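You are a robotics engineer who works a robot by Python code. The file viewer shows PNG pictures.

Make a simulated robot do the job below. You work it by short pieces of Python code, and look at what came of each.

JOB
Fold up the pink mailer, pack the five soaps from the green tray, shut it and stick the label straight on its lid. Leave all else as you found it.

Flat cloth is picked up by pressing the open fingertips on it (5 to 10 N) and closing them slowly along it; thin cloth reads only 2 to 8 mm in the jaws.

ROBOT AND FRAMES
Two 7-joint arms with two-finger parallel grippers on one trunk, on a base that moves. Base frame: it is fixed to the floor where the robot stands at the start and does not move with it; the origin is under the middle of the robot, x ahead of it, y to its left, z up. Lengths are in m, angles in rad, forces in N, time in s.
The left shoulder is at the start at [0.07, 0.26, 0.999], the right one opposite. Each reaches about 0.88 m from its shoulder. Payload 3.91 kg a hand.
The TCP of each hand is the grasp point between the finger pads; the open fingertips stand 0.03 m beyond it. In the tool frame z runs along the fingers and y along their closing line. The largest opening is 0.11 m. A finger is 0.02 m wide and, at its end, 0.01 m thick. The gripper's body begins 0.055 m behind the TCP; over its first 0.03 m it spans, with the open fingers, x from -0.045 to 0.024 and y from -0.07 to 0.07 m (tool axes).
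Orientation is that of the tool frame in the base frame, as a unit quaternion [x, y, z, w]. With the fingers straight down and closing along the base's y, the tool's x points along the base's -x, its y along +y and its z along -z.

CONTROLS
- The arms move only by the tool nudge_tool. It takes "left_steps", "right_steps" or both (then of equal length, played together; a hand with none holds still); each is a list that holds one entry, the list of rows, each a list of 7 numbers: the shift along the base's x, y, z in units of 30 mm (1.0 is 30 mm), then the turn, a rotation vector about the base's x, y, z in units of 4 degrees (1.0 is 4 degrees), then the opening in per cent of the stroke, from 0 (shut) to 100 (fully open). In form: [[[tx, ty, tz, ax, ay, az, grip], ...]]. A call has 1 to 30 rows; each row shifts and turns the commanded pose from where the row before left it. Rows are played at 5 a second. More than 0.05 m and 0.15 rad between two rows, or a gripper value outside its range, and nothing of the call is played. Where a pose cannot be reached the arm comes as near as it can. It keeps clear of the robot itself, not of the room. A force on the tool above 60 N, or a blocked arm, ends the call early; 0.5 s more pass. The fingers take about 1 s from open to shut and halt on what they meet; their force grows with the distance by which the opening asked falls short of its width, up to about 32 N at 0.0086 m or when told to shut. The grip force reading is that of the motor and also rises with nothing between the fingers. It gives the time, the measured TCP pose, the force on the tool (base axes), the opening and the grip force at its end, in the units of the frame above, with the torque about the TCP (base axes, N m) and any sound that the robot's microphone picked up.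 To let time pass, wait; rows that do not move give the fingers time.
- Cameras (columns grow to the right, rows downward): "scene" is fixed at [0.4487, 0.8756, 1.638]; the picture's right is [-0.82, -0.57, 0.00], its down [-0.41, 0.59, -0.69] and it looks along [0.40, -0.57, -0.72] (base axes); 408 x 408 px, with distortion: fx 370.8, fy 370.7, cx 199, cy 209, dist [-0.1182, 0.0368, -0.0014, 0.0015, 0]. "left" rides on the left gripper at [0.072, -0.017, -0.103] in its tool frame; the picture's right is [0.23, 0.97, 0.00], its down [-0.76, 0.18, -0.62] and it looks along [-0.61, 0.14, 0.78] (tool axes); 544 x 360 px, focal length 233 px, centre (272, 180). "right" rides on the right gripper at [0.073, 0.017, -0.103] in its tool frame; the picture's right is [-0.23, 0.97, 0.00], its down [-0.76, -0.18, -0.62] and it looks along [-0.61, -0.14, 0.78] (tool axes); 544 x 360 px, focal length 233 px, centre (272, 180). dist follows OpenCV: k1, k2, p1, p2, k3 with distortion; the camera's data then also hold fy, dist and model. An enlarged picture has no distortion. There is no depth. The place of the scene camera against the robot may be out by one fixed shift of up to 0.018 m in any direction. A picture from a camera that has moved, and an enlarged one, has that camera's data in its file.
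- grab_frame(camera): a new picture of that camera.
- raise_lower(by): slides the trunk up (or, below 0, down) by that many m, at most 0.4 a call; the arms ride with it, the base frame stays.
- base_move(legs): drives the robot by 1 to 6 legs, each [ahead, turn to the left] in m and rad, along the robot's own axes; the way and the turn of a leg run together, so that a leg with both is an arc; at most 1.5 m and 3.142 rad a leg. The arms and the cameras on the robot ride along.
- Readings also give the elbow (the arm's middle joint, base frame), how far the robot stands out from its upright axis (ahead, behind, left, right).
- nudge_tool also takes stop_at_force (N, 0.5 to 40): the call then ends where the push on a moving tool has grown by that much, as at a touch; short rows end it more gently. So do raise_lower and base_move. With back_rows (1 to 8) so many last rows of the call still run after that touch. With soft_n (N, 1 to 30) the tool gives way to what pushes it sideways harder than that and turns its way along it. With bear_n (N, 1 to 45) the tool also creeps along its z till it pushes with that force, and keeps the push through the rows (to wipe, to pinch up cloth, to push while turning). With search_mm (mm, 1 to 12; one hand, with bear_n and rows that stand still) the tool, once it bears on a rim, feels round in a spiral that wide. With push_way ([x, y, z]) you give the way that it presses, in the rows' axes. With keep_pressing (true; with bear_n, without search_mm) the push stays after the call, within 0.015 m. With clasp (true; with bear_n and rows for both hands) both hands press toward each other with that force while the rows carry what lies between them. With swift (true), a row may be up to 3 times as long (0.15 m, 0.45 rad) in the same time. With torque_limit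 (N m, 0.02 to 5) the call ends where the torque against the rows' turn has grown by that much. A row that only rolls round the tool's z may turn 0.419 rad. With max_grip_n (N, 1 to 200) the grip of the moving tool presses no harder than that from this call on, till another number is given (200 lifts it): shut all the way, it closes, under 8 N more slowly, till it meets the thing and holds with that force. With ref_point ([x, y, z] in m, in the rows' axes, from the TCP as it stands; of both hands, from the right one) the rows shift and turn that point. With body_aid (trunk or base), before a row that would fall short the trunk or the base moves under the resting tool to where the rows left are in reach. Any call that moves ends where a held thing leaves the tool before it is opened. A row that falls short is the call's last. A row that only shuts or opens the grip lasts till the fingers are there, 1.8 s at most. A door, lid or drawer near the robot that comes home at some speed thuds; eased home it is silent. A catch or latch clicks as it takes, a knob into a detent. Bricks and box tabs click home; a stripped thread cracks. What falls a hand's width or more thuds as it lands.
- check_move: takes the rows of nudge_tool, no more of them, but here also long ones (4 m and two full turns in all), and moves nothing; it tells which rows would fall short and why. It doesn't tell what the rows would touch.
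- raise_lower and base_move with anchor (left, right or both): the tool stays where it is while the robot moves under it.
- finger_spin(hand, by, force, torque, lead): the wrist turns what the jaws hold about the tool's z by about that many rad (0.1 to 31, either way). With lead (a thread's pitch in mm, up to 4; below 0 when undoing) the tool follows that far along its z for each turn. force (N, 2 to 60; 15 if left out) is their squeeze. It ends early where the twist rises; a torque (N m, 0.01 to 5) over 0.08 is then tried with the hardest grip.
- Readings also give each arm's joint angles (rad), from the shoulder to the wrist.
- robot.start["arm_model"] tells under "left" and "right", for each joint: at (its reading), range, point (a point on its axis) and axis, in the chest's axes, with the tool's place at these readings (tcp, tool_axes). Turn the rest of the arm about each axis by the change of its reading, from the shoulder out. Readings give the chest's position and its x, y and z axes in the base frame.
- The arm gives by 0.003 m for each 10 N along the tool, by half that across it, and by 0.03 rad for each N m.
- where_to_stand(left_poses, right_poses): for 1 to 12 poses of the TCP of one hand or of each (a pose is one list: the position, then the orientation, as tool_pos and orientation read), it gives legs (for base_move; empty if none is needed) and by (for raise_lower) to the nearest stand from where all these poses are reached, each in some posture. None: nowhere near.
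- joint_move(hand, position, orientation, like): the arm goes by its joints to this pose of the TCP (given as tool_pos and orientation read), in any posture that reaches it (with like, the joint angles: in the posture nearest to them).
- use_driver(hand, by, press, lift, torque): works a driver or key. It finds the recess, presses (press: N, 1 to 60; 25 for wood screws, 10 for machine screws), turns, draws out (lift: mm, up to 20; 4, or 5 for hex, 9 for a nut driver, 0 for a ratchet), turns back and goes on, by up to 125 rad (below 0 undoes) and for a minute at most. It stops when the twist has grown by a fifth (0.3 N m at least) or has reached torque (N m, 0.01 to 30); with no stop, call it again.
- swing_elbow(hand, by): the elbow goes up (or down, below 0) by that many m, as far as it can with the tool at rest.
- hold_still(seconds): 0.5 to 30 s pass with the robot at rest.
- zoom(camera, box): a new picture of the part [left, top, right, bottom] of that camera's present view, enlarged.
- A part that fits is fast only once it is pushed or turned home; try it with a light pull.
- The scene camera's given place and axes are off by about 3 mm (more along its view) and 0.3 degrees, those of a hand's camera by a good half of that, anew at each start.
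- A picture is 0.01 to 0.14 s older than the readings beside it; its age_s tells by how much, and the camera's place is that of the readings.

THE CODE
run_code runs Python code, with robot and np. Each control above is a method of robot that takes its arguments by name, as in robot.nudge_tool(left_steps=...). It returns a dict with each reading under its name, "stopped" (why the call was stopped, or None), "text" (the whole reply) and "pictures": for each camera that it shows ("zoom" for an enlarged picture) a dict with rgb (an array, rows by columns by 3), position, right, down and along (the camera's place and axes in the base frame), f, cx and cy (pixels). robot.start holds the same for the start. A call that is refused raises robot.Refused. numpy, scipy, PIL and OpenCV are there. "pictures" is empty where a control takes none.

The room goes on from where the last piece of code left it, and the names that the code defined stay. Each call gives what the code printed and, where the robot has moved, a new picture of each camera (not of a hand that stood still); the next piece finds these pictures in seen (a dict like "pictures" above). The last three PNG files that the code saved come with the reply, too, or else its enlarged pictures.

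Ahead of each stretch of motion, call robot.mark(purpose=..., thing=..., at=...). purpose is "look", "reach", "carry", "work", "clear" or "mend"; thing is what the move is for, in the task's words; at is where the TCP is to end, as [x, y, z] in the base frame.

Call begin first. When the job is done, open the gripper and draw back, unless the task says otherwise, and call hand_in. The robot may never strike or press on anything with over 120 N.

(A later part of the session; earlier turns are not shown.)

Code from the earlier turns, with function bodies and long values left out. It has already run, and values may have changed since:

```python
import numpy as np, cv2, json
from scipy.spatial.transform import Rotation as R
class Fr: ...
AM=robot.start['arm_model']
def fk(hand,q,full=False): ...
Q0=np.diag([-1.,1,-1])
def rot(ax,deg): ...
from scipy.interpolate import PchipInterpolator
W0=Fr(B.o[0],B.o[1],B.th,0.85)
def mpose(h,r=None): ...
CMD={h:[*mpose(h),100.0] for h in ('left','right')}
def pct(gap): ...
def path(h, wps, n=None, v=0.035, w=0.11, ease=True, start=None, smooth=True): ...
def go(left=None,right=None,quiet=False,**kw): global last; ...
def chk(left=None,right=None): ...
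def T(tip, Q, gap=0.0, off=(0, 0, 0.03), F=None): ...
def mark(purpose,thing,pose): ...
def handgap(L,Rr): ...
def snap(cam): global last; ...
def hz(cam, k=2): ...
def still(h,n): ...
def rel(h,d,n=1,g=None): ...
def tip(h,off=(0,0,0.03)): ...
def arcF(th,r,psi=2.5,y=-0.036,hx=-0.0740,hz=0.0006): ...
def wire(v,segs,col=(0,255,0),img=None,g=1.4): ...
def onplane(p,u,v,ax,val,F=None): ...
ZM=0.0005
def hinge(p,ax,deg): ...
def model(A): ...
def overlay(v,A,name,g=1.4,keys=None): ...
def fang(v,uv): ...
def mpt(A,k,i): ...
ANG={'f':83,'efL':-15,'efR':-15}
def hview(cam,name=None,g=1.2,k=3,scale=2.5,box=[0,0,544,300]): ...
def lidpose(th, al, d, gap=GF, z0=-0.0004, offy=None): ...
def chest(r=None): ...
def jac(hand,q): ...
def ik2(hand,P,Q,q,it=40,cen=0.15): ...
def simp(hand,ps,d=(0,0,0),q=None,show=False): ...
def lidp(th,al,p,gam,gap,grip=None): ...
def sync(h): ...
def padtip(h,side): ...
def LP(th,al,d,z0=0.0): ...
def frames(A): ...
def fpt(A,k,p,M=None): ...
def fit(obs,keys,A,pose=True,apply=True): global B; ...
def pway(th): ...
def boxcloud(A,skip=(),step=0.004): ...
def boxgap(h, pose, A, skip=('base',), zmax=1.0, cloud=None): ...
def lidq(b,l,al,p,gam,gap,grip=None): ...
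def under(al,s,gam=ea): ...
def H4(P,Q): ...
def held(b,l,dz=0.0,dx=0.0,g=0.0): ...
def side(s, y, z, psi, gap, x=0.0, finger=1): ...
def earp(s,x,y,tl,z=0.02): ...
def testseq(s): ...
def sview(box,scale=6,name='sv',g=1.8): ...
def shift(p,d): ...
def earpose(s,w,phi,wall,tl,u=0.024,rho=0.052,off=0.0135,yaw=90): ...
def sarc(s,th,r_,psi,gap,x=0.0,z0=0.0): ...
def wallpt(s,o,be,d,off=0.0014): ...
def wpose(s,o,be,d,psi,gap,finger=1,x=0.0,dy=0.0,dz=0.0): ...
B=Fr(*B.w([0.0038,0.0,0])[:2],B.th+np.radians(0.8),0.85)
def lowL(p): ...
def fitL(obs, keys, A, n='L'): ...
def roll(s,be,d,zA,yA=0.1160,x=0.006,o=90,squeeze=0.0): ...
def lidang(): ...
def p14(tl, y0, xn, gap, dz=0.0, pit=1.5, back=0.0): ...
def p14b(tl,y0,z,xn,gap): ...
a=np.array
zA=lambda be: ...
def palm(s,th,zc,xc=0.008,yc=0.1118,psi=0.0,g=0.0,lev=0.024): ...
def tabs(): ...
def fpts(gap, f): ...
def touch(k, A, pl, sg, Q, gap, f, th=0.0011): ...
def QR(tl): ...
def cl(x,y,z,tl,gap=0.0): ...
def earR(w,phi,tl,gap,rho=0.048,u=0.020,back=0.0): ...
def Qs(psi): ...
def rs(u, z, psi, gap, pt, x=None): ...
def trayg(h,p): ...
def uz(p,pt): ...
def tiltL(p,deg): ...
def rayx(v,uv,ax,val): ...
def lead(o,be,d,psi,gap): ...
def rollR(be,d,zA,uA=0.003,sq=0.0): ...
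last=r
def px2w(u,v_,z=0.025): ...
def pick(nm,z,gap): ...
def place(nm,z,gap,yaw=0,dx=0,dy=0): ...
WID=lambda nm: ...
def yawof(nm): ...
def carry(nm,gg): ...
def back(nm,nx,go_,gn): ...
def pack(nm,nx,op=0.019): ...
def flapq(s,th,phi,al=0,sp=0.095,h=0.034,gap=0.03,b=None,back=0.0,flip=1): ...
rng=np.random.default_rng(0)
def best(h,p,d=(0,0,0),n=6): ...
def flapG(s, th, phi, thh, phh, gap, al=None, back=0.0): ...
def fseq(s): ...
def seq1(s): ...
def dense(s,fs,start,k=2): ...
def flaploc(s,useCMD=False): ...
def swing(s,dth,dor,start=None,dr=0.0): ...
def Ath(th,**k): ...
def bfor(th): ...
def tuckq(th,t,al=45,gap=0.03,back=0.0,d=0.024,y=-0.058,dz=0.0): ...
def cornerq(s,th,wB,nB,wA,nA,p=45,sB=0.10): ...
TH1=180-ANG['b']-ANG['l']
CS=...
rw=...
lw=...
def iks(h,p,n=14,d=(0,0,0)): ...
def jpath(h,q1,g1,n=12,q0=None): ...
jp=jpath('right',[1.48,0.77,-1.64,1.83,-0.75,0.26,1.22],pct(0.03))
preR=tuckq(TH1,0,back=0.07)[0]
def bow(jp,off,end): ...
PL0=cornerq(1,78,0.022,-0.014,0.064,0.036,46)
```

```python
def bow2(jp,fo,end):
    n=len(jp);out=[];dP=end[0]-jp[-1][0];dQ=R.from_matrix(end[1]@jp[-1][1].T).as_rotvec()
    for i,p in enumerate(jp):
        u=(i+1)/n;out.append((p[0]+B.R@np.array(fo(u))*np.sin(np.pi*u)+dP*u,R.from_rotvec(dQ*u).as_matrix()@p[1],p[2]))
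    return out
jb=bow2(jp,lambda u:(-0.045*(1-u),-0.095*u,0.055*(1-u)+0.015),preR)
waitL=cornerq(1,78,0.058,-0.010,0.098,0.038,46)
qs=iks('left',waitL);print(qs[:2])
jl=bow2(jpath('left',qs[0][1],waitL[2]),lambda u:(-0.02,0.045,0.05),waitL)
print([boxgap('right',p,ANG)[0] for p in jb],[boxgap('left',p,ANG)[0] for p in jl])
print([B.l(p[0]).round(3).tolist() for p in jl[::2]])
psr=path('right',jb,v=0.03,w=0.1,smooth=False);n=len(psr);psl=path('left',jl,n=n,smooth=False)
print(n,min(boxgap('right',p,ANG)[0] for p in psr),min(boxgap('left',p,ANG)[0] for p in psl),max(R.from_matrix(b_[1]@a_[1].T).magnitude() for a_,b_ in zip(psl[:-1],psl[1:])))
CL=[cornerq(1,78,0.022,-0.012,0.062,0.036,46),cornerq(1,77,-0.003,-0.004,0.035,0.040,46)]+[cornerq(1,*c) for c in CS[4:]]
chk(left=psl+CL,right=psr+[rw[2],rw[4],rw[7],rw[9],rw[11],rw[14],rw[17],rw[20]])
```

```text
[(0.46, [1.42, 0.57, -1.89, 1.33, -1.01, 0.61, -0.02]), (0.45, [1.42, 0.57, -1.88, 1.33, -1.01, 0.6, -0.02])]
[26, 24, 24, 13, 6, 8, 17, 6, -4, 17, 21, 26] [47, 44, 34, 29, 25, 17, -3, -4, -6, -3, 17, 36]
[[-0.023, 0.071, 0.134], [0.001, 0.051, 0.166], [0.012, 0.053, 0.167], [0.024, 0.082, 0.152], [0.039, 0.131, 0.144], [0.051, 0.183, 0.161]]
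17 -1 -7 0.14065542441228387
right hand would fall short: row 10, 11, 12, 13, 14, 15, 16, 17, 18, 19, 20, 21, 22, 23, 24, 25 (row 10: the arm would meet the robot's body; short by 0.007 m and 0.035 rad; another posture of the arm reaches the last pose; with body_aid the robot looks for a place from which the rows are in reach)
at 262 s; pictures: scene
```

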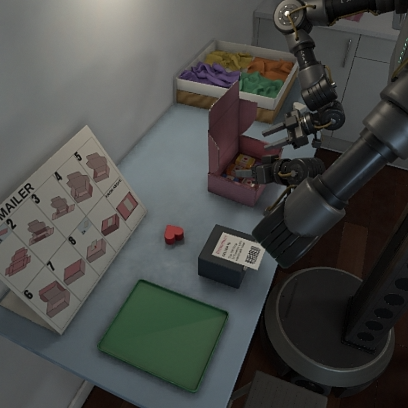

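```python
cloud=boxcloud(ANG)
def clr(h,ps): return min(boxgap(h,p,ANG,cloud=cloud)[0] for p in ps)
import io,contextlib
def qchk(**k):
    with contextlib.redirect_stdout(io.StringIO()): return chk(**k)
c=[]
for i in range(60):
    o1=rng.uniform([-0.05,-0.05,0.0],[0.0,0.01,0.06]);o2=rng.uniform([-0.05,-0.09,-0.02],[0.02,0.0,0.05])
    jb=bow2(jp,lambda u:o1*(1-u)+o2*u,preR);ps=path('right',jb,v=0.03,w=0.1,smooth=False)
    c.append((clr('right',ps),np.linalg.norm(o1)+np.linalg.norm(o2),o1,o2,ps))
c.sort(key=lambda x:-min(x[0],16)+40*x[1])
for x in c[:5]:
    t=qchk(right=x[4]+[rw[2],rw[4],rw[7],rw[9],rw[10],rw[11],rw[14],rw[17],rw[20]]);print(x[0],x[2].round(3),x[3].round(3),len(x[4]),t[:150])
lw2=[T([-0.03,0.135,0.125],B.R.T@CMD['left'][1],0.05),T([0.0,0.185,0.15],rot('x',-35)@rot('y',-15)@rot('z',-80)@Q0,0.058),waitL]
psl=path('left',lw2,n=16);print(clr('left',psl),qchk(left=psl+CL)[:200])
```

```text
2 [-0.004 -0.01   0.016] [-0.008 -0.062  0.043] 17 every row is in reach
3 [-0.01  -0.027  0.06 ] [-0.028 -0.065 -0.01 ] 17 every row is in reach
1 [-0.027 -0.041  0.027] [-0.014 -0.047  0.021] 17 every row is in reach
2 [-0.047  0.004  0.025] [-0.025 -0.081  0.007] 17 every row is in reach
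1 [-0.006 -0.04   0.049] [-0.024 -0.031  0.031] 17 every row is in reach
32 every row is in reach
at 262 s; pictures: scene
```

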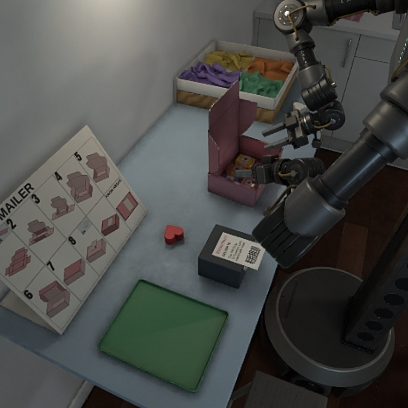

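```python
def tipped(jp,tips,end):
    n=len(jp);us=np.linspace(0,1,len(tips));f=PchipInterpolator(us,np.array(tips));out=[]
    dQ=R.from_matrix(end[1]@jp[-1][1].T).as_rotvec()
    for i,p in enumerate(jp):
        u=(i+1)/n;Q=R.from_rotvec(dQ*u).as_matrix()@p[1];out.append((B.w(f(u))-0.03*Q[:,2],Q,p[2]))
    return out
t0=B.l(CMD['right'][0]+0.03*CMD['right'][1][:,2]);t1=B.l(preR[0]+0.03*preR[1][:,2]);print(t0,t1)
for tips in ([t0,(-0.018,-0.092,0.10),(-0.016,-0.10,0.125),(-0.015,-0.11,0.17),(0.0,-0.122,0.23),(0.04,-0.122,0.28),t1],[t0,(-0.012,-0.095,0.098),(-0.012,-0.105,0.11),(-0.018,-0.115,0.14),(-0.012,-0.122,0.20),(0.03,-0.125,0.265),t1]):
    psr=path('right',tipped(jp,tips,preR),v=0.03,w=0.1,smooth=False);psl=path('left',lw2,n=len(psr))
    t=qchk(left=psl+[psl[-1]]*9,right=psr+[rw[2],rw[4],rw[7],rw[9],rw[10],rw[11],rw[14],rw[17],rw[20]])
    print(len(psr),clr('right',psr),clr('left',psl),t[:250])
    if t.startswith('every') and clr('right',psr)>10: break
```

```text
[-0.01849542 -0.08809239  0.09168384] [ 0.08861267 -0.10749747  0.28613987]
17 22 31 right hand would fall short: row 8, 9, 10, 11, 12, 13, 14, 15, 16, 17, 18, 19, 20, 21, 22, 23, 24, 25, 26 (row 8: the arm would meet the robot's body; short by 0.012 m and 0.052 rad; another posture of the arm reaches the last pose; with body_aid the
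17 22 31 right hand would fall short: row 10, 11, 12, 13, 14, 15, 16, 17, 18, 19, 20, 21, 22, 23, 24, 25, 26 (row 10: the arm would meet the robot's body; short by 0.021 m and 0.07 rad; another posture of the arm reaches the last pose; with body_aid the robot
at 262 s; pictures: scene
```

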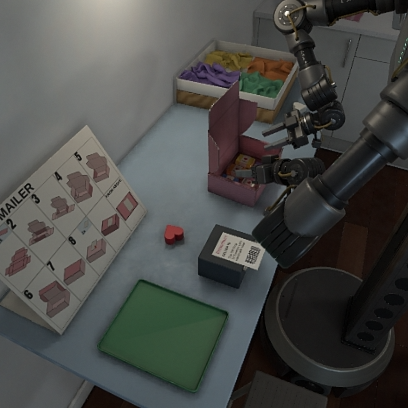

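```python
for tips in ([t0,(-0.012,-0.11,0.104),(0.005,-0.155,0.11),(0.04,-0.185,0.135),(0.075,-0.18,0.195),(0.088,-0.15,0.26),t1],[t0,(-0.008,-0.105,0.102),(0.005,-0.15,0.105),(0.045,-0.185,0.115),(0.085,-0.18,0.17),(0.092,-0.155,0.245),t1]):
    psr=path('right',tipped(jp,tips,preR),v=0.03,w=0.1,smooth=False);psl=path('left',lw2,n=len(psr))
    t=qchk(left=psl+[psl[-1]]*9,right=psr+[rw[2],rw[4],rw[7],rw[9],rw[10],rw[11],rw[14],rw[17],rw[20]])
    print(len(psr),clr('right',psr),clr('left',psl),min(trayg('right',p)[0] for p in psr),t[:250])
    if t.startswith('every') and clr('right',psr)>10:
        mark('mend','tuck flap of the pink mailer',preR)
        r=go(left=psl,right=psr)
        vr=hview('right','-');overlay(vr,ANG,'o2',keys=['l','t','dR']);v=sview([140,60,320,250],5,'s1');break
```

```text
17 20 31 109 every row is in reach
L tcp [0.0565 0.2026 0.1812] err mm [ 1.1 -0.9 -0.2] rot err [-0.1  0.3 -0.1] F [0.1 1.  0. ] T [ 0.02 -0.02  0.01] gap 0.0619 0.0 q [ 1.58  0.52 -2.24  1.4  -0.64  0.72  0.19]
R tcp [ 0.09   -0.1267  0.3066] err mm [ 0.2  2.  -0.7] rot err [-0.4  0.1 -0. ] F [ 0.6 -0.6  0. ] T [-0.01  0.02 -0.02] gap 0.0301 0.0 q [ 1.19  0.7  -1.14  1.79 -1.13  0.16  1.12]
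   None ['t: 266.1', "left joints allow a turn about the tool's z of: [3.316, -3.142]", "right joints allow a turn about the tool's z of: [1.92, -4.189]", 'stops so far: 1, the hardest at 62 N']
at 266 s; pictures: scene, right, left, o2.png, s1.png
```

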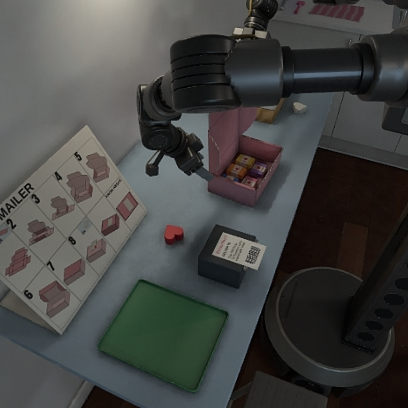

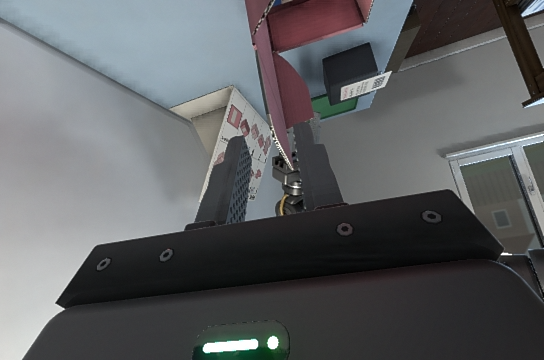

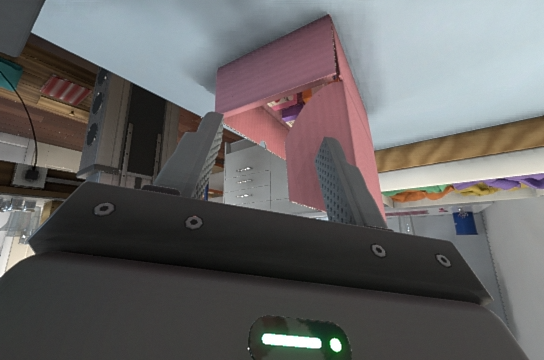

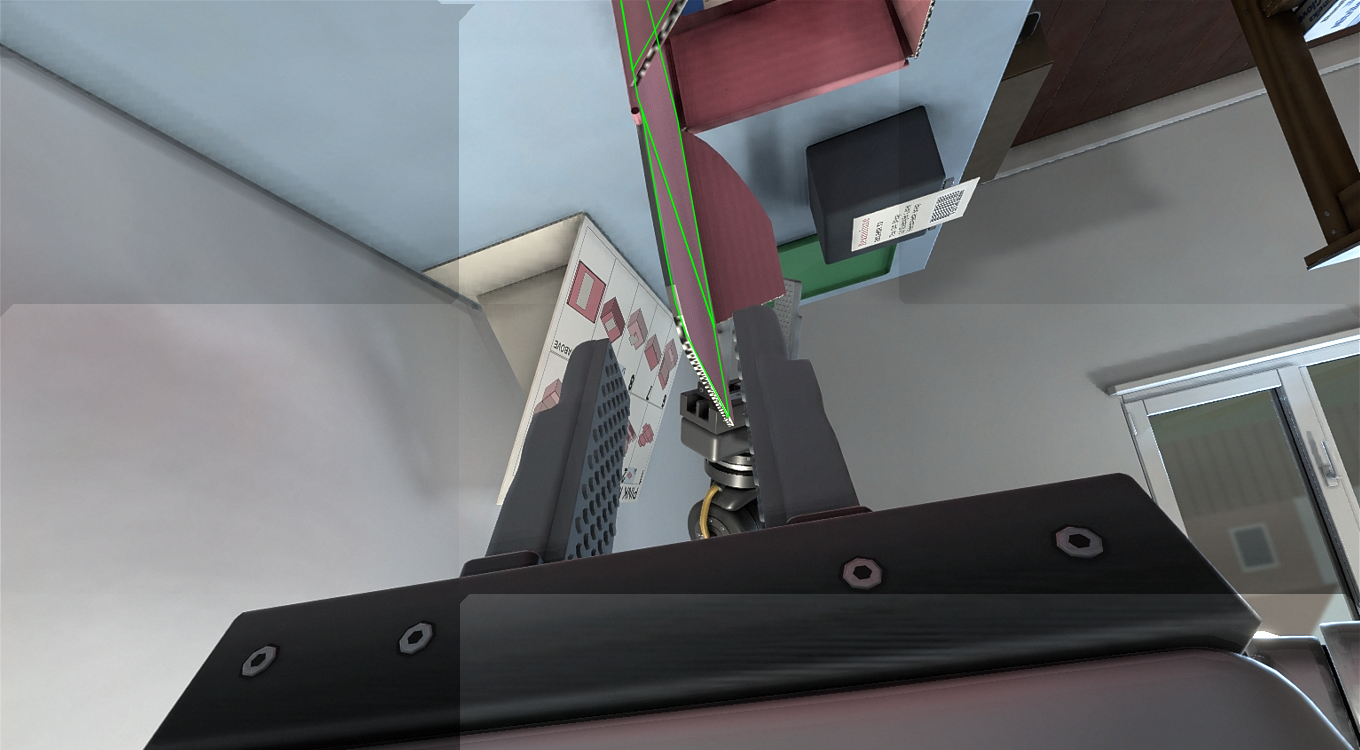

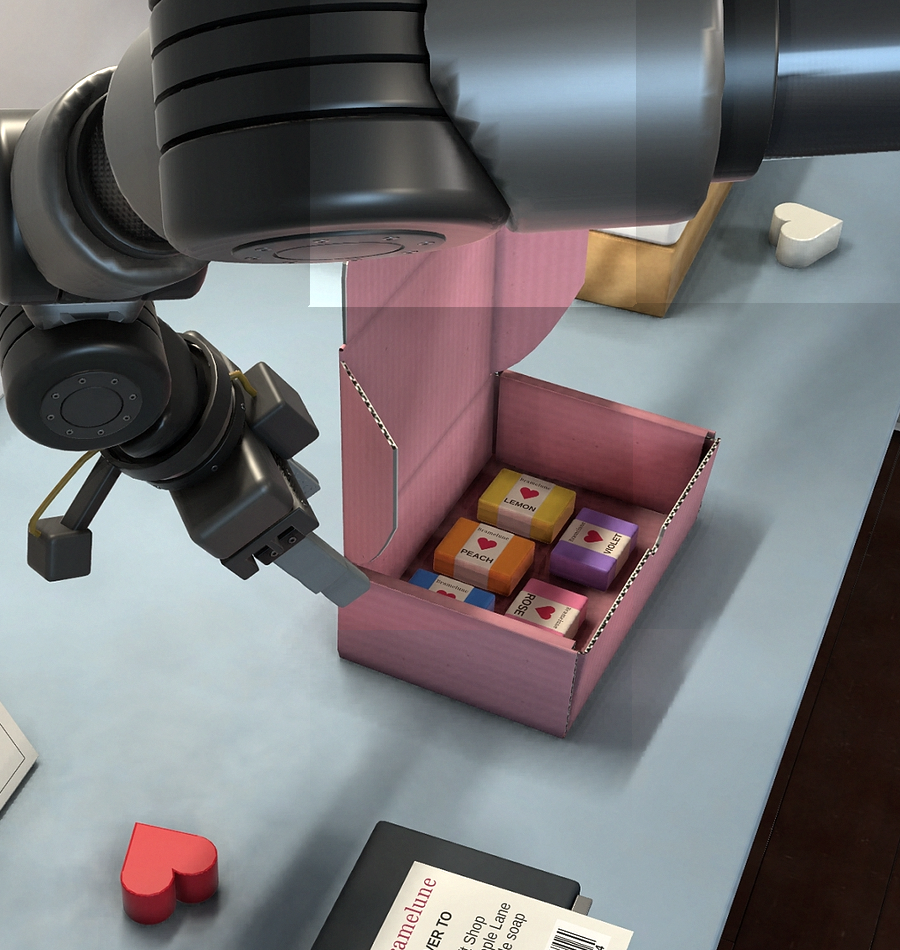

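```python
p1=path('right',[tuckq(TH1,0,gap=0.026,back=0.03)[0],tuckq(TH1,0,gap=0.010)[0]],n=6)
pc=tuckq(TH1,0,gap=0.0)[0]
ss=np.cumsum([0.4,0.8]+[1]*11+[0.7,0.4]);ss/=ss[-1]
p2=[tuckq(TH1+(106-TH1)*min(1,u*1.3),105*u,gap=0.0,dz=-0.001*u)[0] for u in ss]
t=chk(right=p1+[pc]+p2)
if t.startswith('every'):
    mark('reach','tuck flap of the pink mailer',pc);r=go(right=p1);r=go(right=[pc])
    mark('work','tuck flap of the pink mailer',p2[-1]);r=go(right=p2)
    A=Ath(106,t=105)
    vr=hview('right','-');overlay(vr,A,'o2',keys=['l','t','dR','b']);vl=hview('left','-');overlay(vl,A,'o1',keys=['l','t','dL','oL']);v=sview([140,60,320,250],5,'s1')
```

```text
every row is in reach
R tcp [ 0.0852 -0.0793  0.2593] err mm [-1.9 -0.1  1.4] rot err [-0.4  0.3  0.2] F [-0.1  0.1 -0.5] T [ 0.    0.02 -0.02] gap 0.0097 0.1 q [ 1.12  0.59 -1.2   1.71 -1.05  0.06  1.07]
   None ['t: 267.8', "right joints allow a turn about the tool's z of: [1.92, -4.363]", 'stops so far: 1, the hardest at 62 N']
R tcp [ 0.087  -0.0782  0.2583] err mm [-0.1  1.   0.4] rot err [-0.4  0.2  0. ] F [1.1 0.8 0.6] T [-0.08 -0.04 -0.05] gap 0.0024 31.7 q [ 1.12  0.59 -1.2   1.7  -1.05  0.06  1.07]
   None ['t: 268.4', "right joints allow a turn about the tool's z of: [1.92, -4.363]", 'stops so far: 1, the hardest at 62 N']
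R tcp [ 0.0726 -0.0798  0.2111] err mm [-0.  -0.6  4. ] rot err [ 0.  -0.  -0.2] F [-2.  -0.6  5.1] T [0.05 0.03 0.18] gap 0.0025 31.7 q [ 0.39  0.62 -1.23  1.86  0.45 -0.13 -0.98]
   None ['t: 271.8', "right joints allow a turn about the tool's z of: [4.189, -2.094]", 'stops so far: 1, the hardest at 62 N']
at 272 s; pictures: scene, right, o2.png, o1.png, s1.png
```

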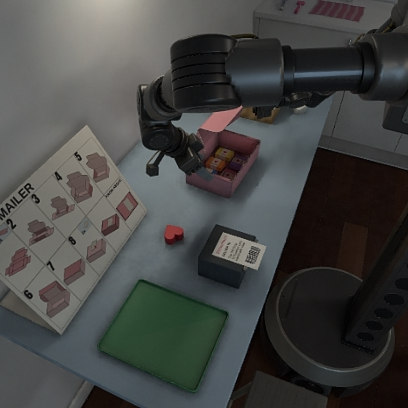

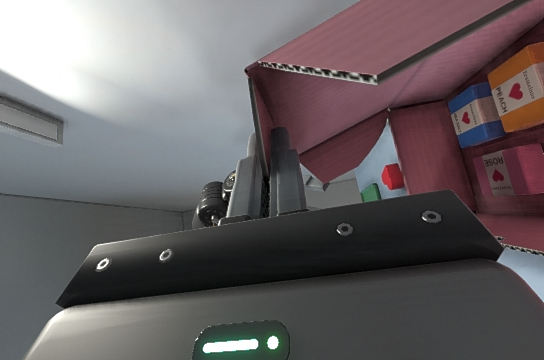

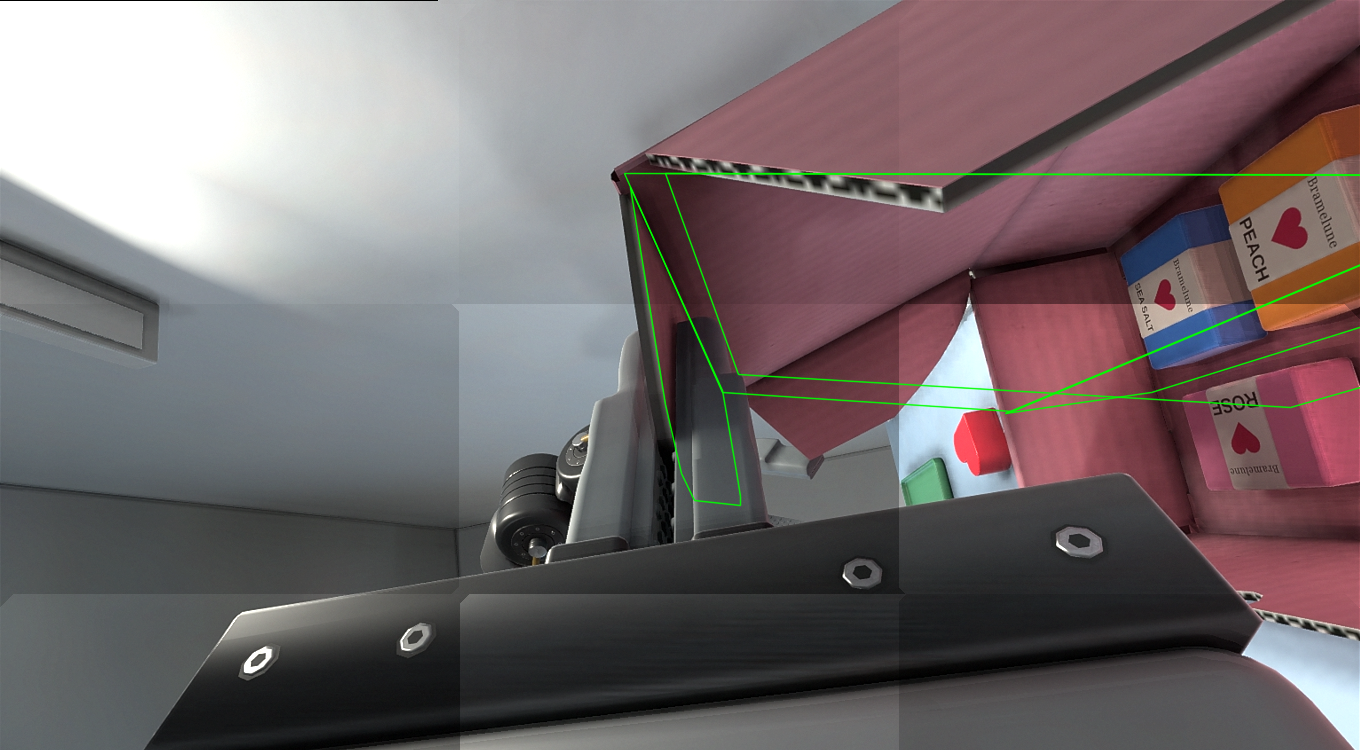

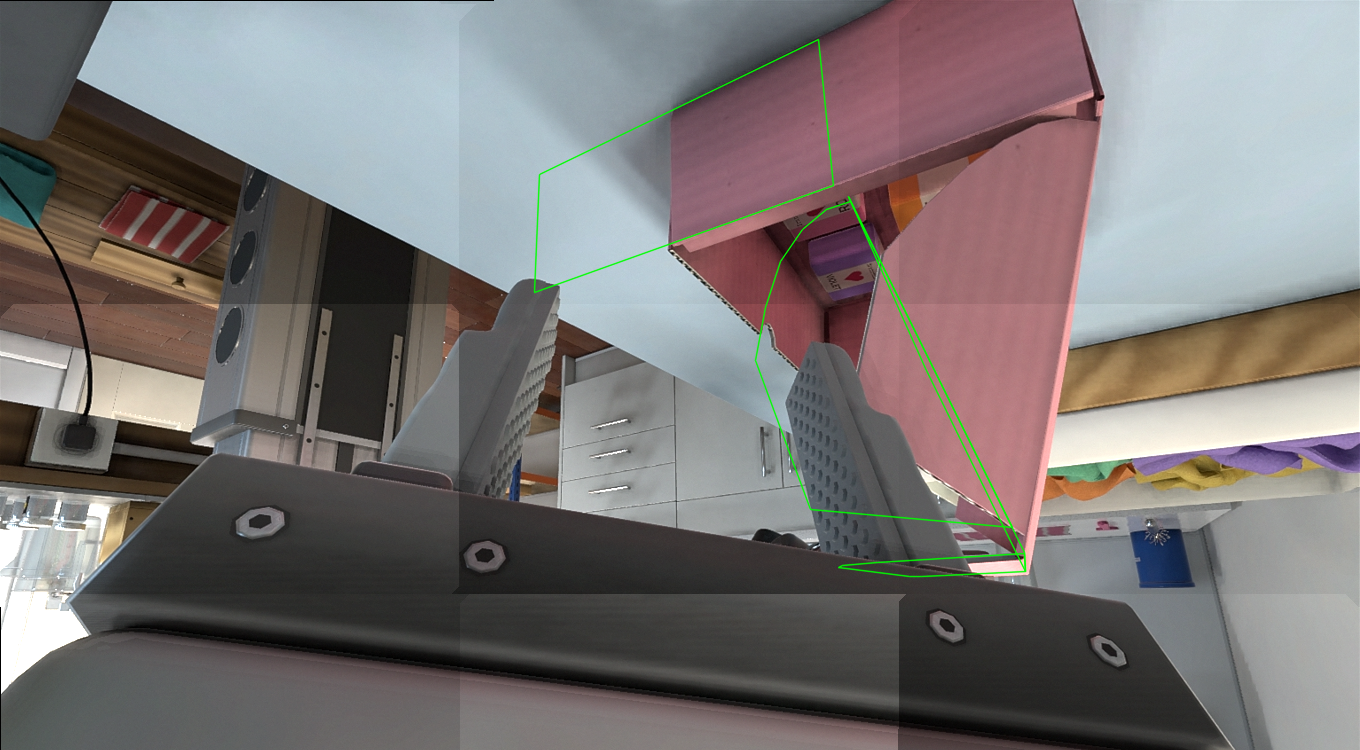

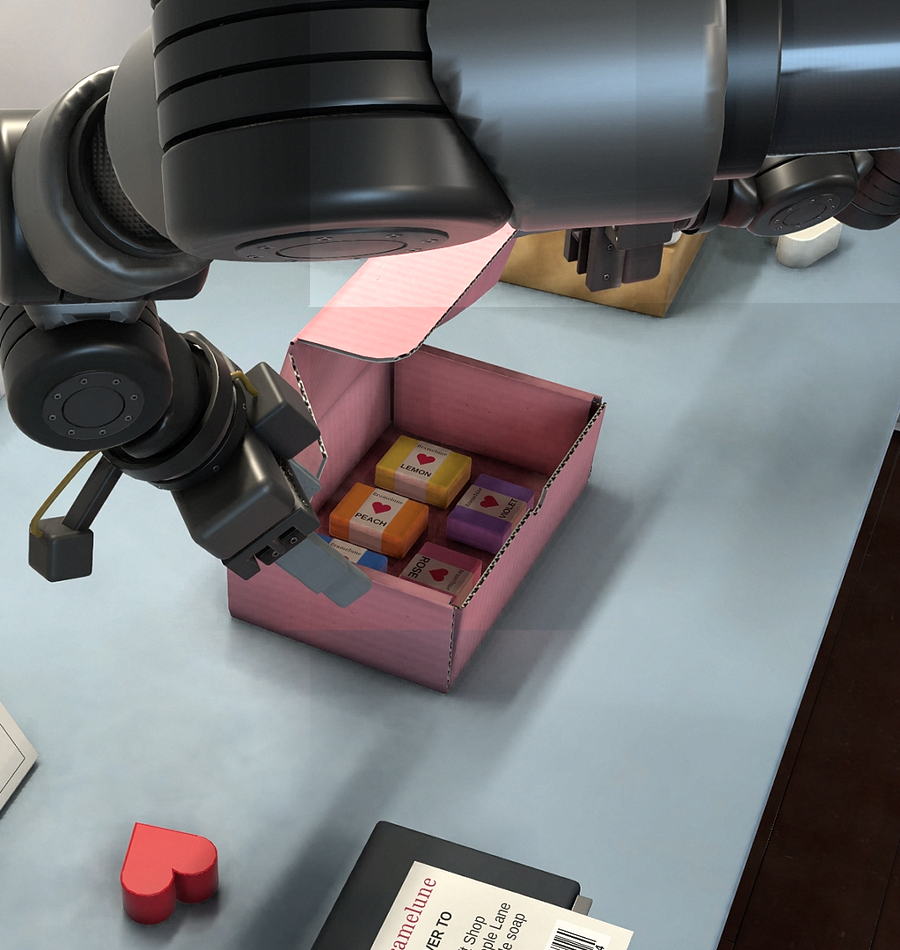

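```python
B=Fr(*B.w([0.078,0,0])[:2],B.th,0.85)
obs=[(v,a([230,613.]),'base',(0.075,0.116,0.001)),(v,a([447,692.]),'base',(-0.075,0.116,0.001)),(v,a([453,606.]),'oL',(-0.075,0.184,0.0005)),(v,a([604,404.]),'f',(-0.143,-0.112)),(v,a([599,397.]),'oR',(-0.075,-0.184,0.0005)),(v,a([460,607.]),'f',(-0.143,0.112)),
 (v,a([292,342.]),'l',(0.287,0.104)),(v,a([325,460.]),'dL',(0.259,0.163)),(v,a([410,352.]),'t',(0.349,0.081)),
 (vl,a([1102,97.]),'oL',(0.075,0.184)),(vl,a([670,247.]),'oL',(-0.075,0.184,0.0005)),(vl,a([1026,572.]),'l',(0.287,0.104)),(vl,a([884,250.]),'dL',(0.206,0.163)),(vr,a([616,175.]),'l',(0.287,-0.104)),(vr,a([942,198.]),'dR',(0.259,-0.163)),(vr,a([971,273.]),'b',(0.1425,0.108))]
ANG.update(b=89.5,l=16,t=72)
A=fit(obs,['l','dL','dR','f','t'],ANG,pose=True,apply=True);print(W0.l(B.o),np.degrees(B.th-W0.th))
overlay(vl,ANG,'o1',keys=['l','t','dL','oL']);overlay(vr,ANG,'o2',keys=['l','t','dR','b','dL'])
def tuckloc():
    P,Q=mpose('right');M=frames(ANG)['t'];q=(np.linalg.inv(M)@np.r_[B.l(P+0.03*Q[:,2]),1])[:3];return (q-[0.287,0,ZM]).round(4),(M[:3,:3].T@B.R.T@Q).round(3)
print(tuckloc())
```

```text
pose [ 2.03 -1.67  0.25] {'l': np.float64(15.7), 'dL': np.float64(52.8), 'dR': np.float64(50.7), 'f': np.float64(84.3), 't': np.float64(74.6)} res mm [-2.   0.  -2.2 -0.2 -1.2  0.1 -0.2 -0.8 -0.4  0.2  0.5 -0.1 -1.1 -0.
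 -2.3 -3.3 -0.8 -0.1 -4.9  0.8  1.5 -0.7 -3.2 -5.5 -1.4  2.   1.   0.2
 -0.7  0.1  1.  -1.1]
[ 0.09050111 -0.0115012   0.        ] -4.735020841309128
(array([ 0.0235, -0.0571, -0.0028]), array([[-0.701,  0.014, -0.713],
       [-0.713,  0.001,  0.701],
       [ 0.01 ,  1.   ,  0.01 ]]))
at 272 s; pictures: o1.png, o2.png
```

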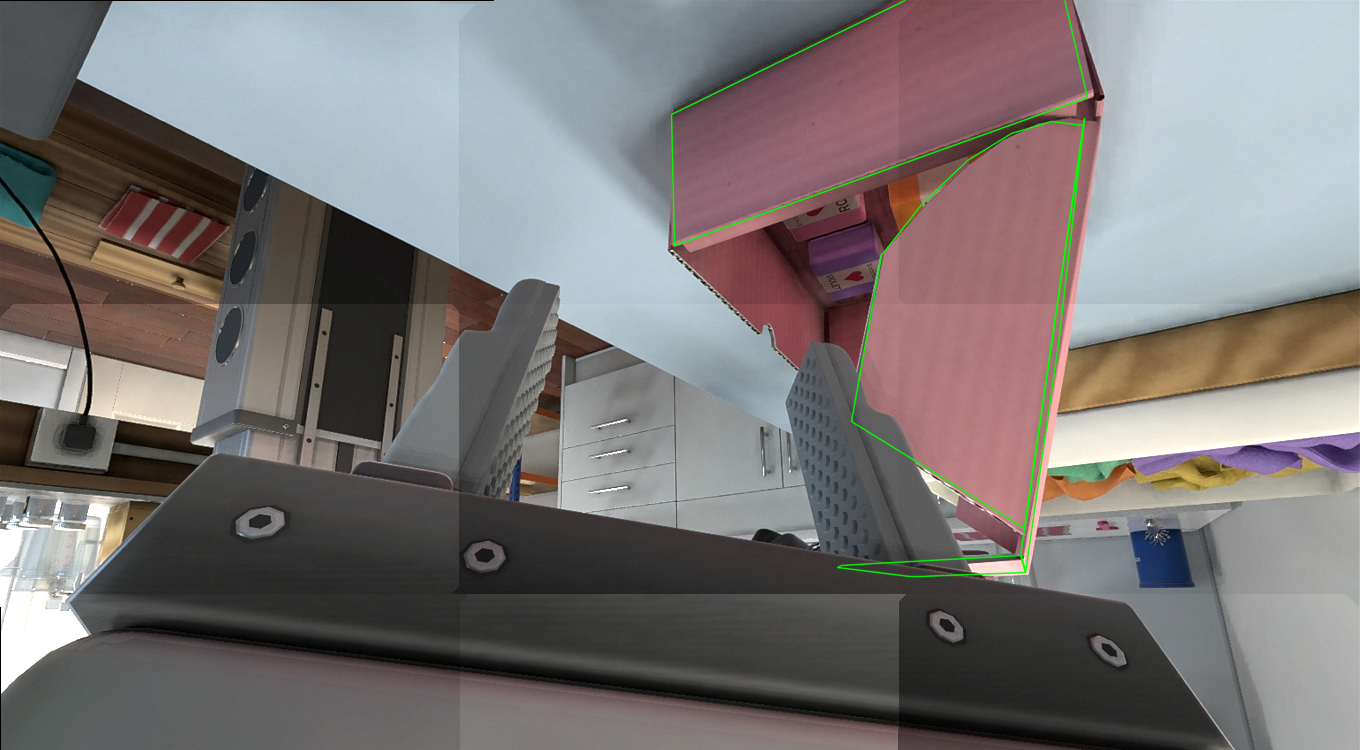

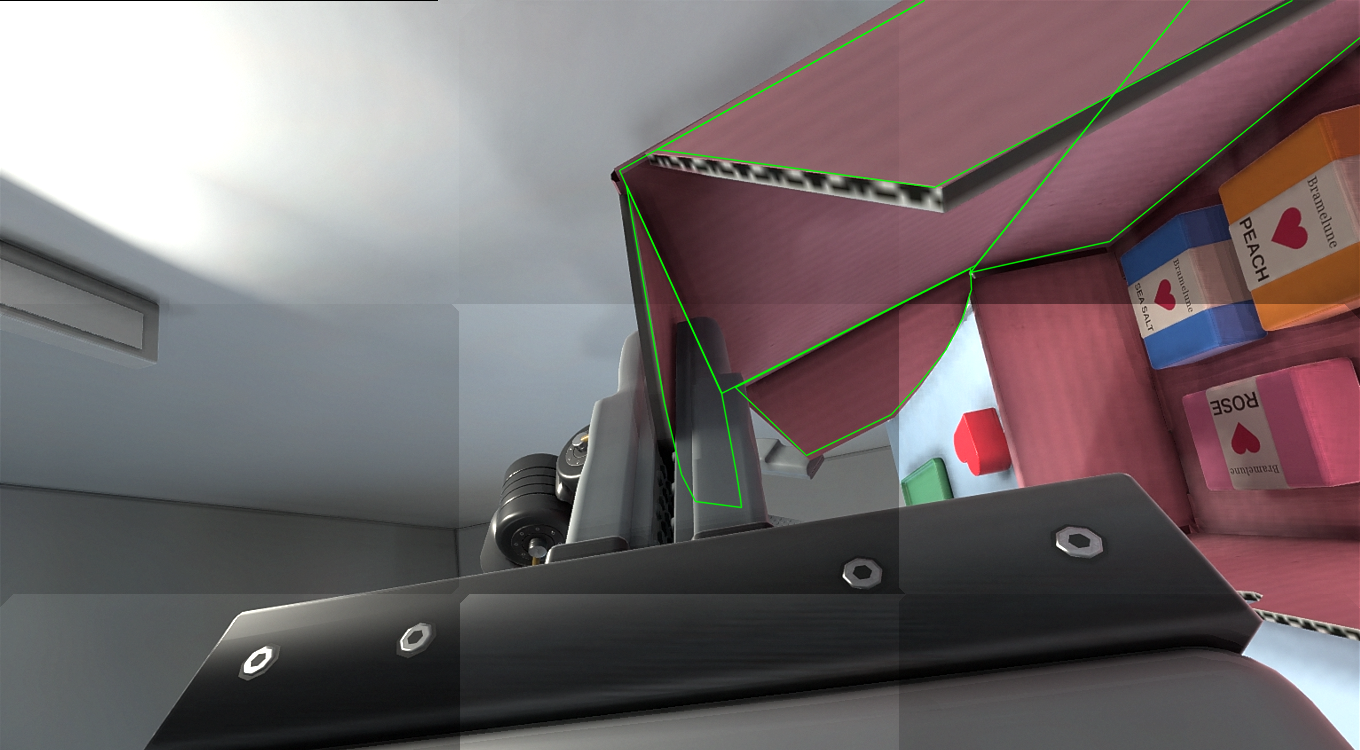

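```python
Pm,Qm=mpose('right');P0_,Q0_,g0_=CMD['right']
Dv=-(Qm[:,2]+Qm[:,0]);Dv/=np.linalg.norm(Dv)
crease=P0_+0.03*Q0_[:,2]-0.0238*Dv
Bold=B;cen=B.o.copy();dW=W0.w([0.02,-0.006,0])-B.o;dyaw=4.0
def hold(dt,u,dz):
    Rm=rot(Bold.R[:,1],-dt);P=crease+Rm@(P0_-crease)+[0,0,dz];Q=Rm@Q0_
    Rz=rot('z',dyaw*u);return (cen+Rz@(P-cen)+dW*u,Rz@Q,0.0)
pa=[hold(dt,0,dz) for dt,dz in ((4,0.001),(11,0.002),(18,0.0025),(25,0.0025),(28.5,0.0025))]
pb=[hold(dt,u,0.0025) for dt,u in ((24,0),(16,0),(8,0),(0,0),(-8,0.01),(-16,0.04),(-23,0.12),(-28,0.24),(-30,0.38),(-30,0.52),(-30,0.66),(-30,0.79),(-28,0.9),(-24,0.97),(-19,1.0))]
print(boxgap('right',pa[-1],dict(ANG,t=103),skip=('base','t')),dW.round(3),trayg('right',pa[-1]))
t=chk(right=pa+pb)
if t.startswith('every'):
    mark('work','tuck flap of the pink mailer',pa[-1]);r=go(right=pa)
    vr=hview('right','r1')
    mark('mend','pink mailer',pb[-1]);r=go(right=pb)
    vl=hview('left','l1');v=sview([140,60,320,250],5,'s1')
```

```text
(10, 8) [-0.07  -0.009  0.   ] (77, 66)
every row is in reach
R tcp [-0.0036 -0.0778  0.1891] err mm [-1.  -0.3  1.1] rot err [ 0.   0.4 -0.1] F [ 0.  -2.1  2.1] T [0.04 0.11 0.03] gap 0.0021 32.0 q [ 0.35  0.48 -1.25  1.49  0.64  0.43 -1.24]
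   None ['t: 273.1', "right joints allow a turn about the tool's z of: [5.061, -2.094]", 'stops so far: 1, the hardest at 62 N']
R tcp [-0.07   -0.0779  0.2241] err mm [ 0.3  0.1 -0.1] rot err [-0.2  0.3 -0.3] F [ 0.1 -0.9  0.3] T [-0.07 -0.03 -0.01] gap 0.0022 31.5 q [ 0.39  0.72 -1.22  2.15  0.23 -0.47 -0.72]
   None ['t: 276.6', "right joints allow a turn about the tool's z of: [3.665, -2.269]", 'stops so far: 1, the hardest at 62 N']
at 277 s; pictures: scene, right, r1.png, l1.png, s1.png
```

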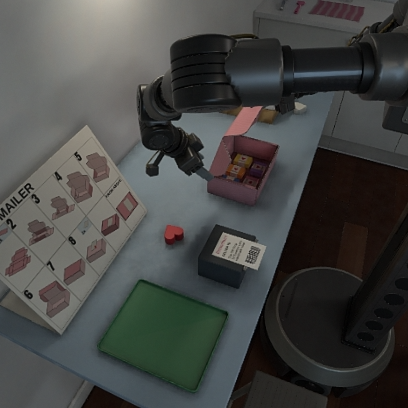

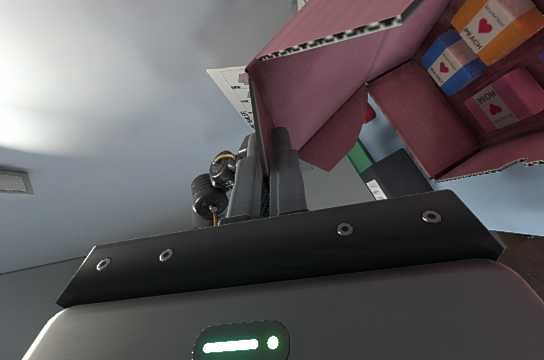

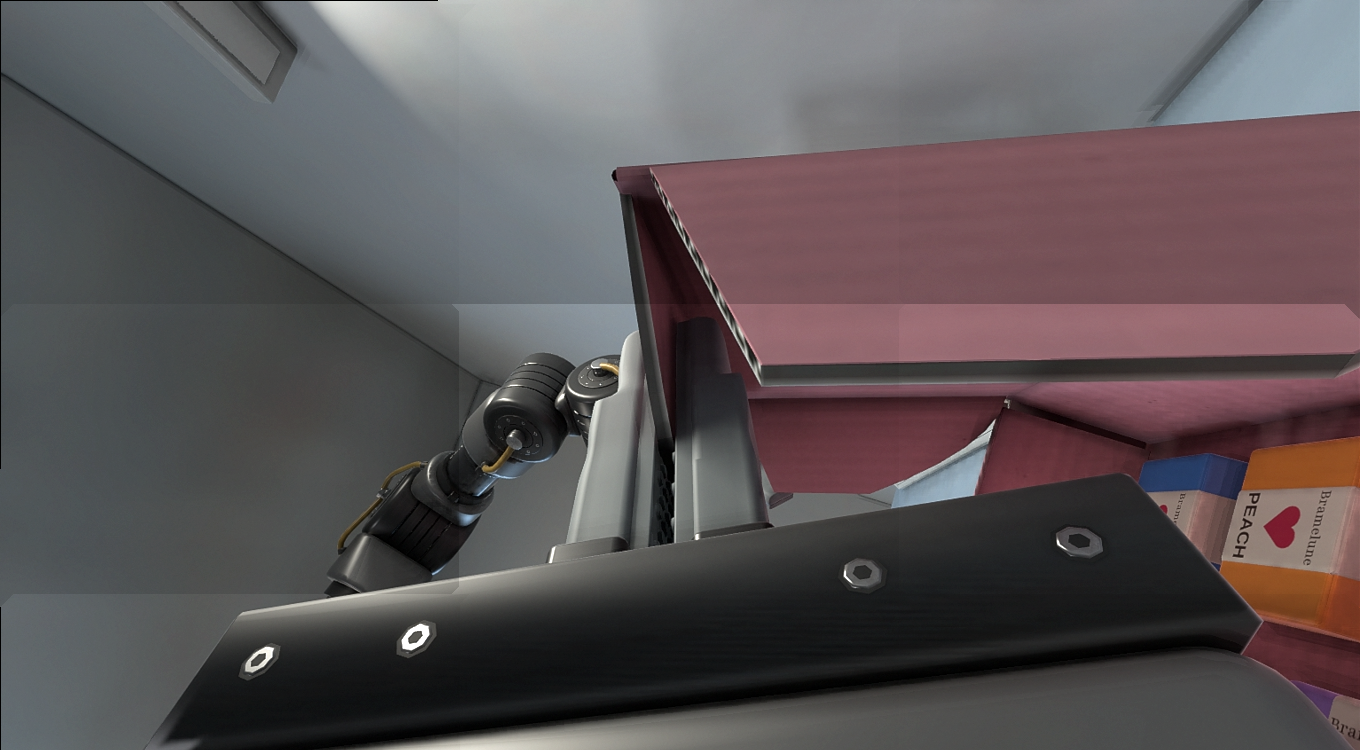

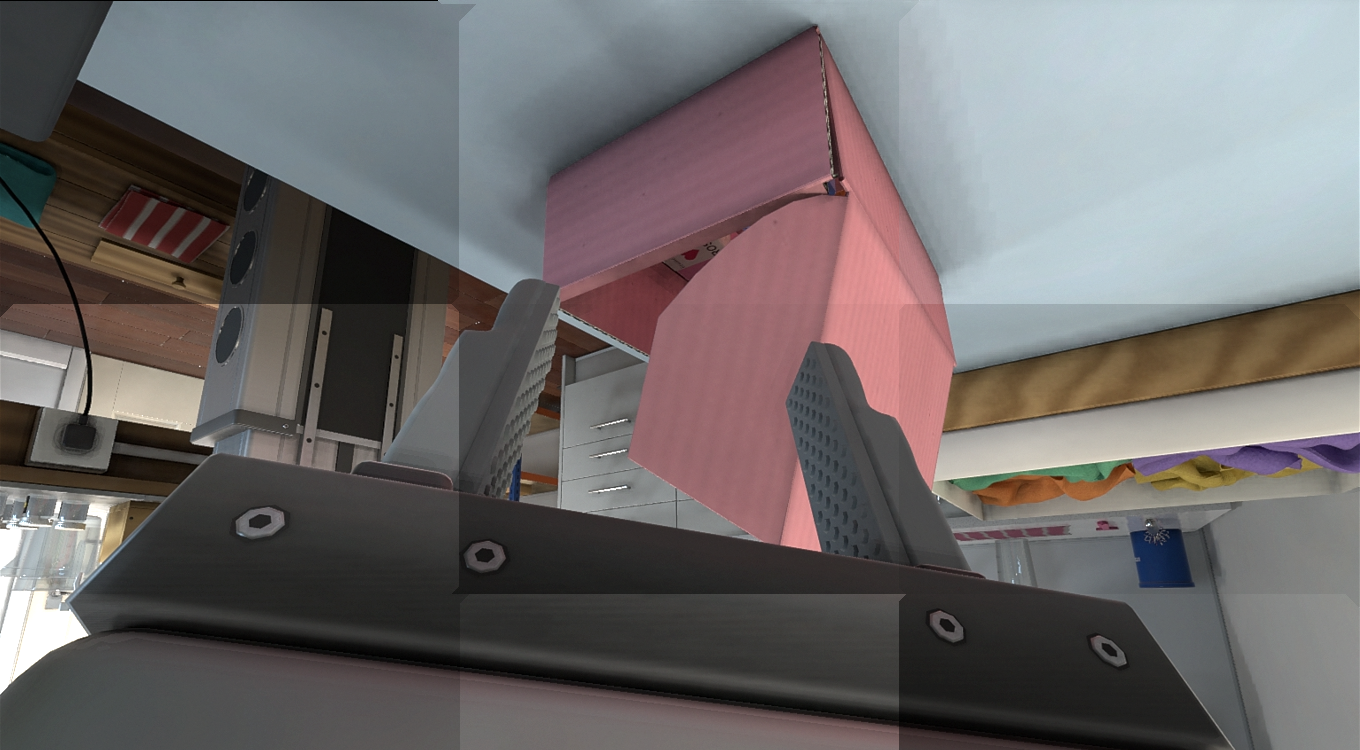

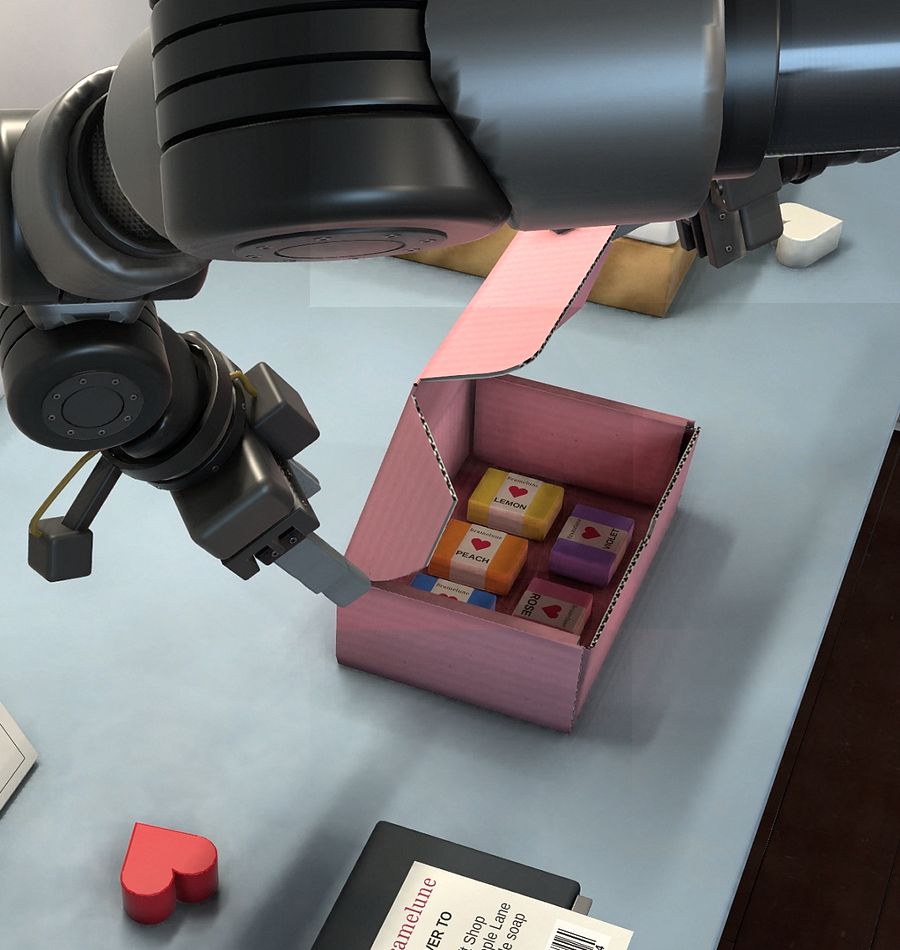

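```python
B=Fr(*(cen+dW)[:2],Bold.th+np.radians(dyaw),0.85)
obs=[(v,a([338,661.]),'base',(0.075,0.116,0.001)),(v,a([571,732.]),'base',(-0.075,0.116,0.001)),(v,a([582,646.]),'oL',(-0.075,0.184,0.0005)),(v,a([699,427.]),'f',(-0.143,-0.112)),(v,a([693,421.]),'oR',(-0.075,-0.184,0.0005)),(v,a([589,647.]),'f',(-0.143,0.112)),
 (v,a([416,382.]),'l',(0.287,0.104)),(v,a([455,497.]),'dL',(0.259,0.163)),(v,a([535,357.]),'t',(0.349,0.081)),
 (vl,a([836,177.]),'oL',(0.075,0.184)),(vl,a([817,25.]),'base',(0.075,0.116,0.001)),(vl,a([551,179.]),'base',(-0.075,0.116,0.001)),(vl,a([631,456.]),'dL',(0.259,0.163)),(vl,a([659,317.]),'dL',(0.206,0.163)),(vl,a([955,364.]),'b',(0.1425,-0.112))]
ANG.update(t=56)
A=fit(obs,['l','dL','f','t'],ANG,pose=True,apply=True);print(W0.l(B.o),np.degrees(B.th-W0.th),tuckloc()[0])
overlay(vl,ANG,'o1',keys=['l','t','dL','oL']);overlay(v,ANG,'o2')
TH2=180-ANG['b']-ANG['l'];print(TH2)
```

```text
pose [0.85 0.97 0.32] {'l': np.float64(15.4), 'dL': np.float64(52.8), 'f': np.float64(83.7), 't': np.float64(56.9)} res mm [-2.5 -0.9 -2.  -1.2 -0.5 -0.9 -1.2 -0.8 -2.  -0.6  1.9 -1.2 -0.5  0.9
 -0.3  0.   0.5 -0.1 -1.1  0.3 -0.2  0.5 -0.7  0.6 -0.3  0.5 -0.2  0.6
 -4.2  0.1]
[ 0.02086483 -0.00503977  0.        ] -0.4129027234577468 [ 0.0252 -0.0575 -0.0006]
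75.11726096060161
at 277 s; pictures: o1.png, o2.png
```

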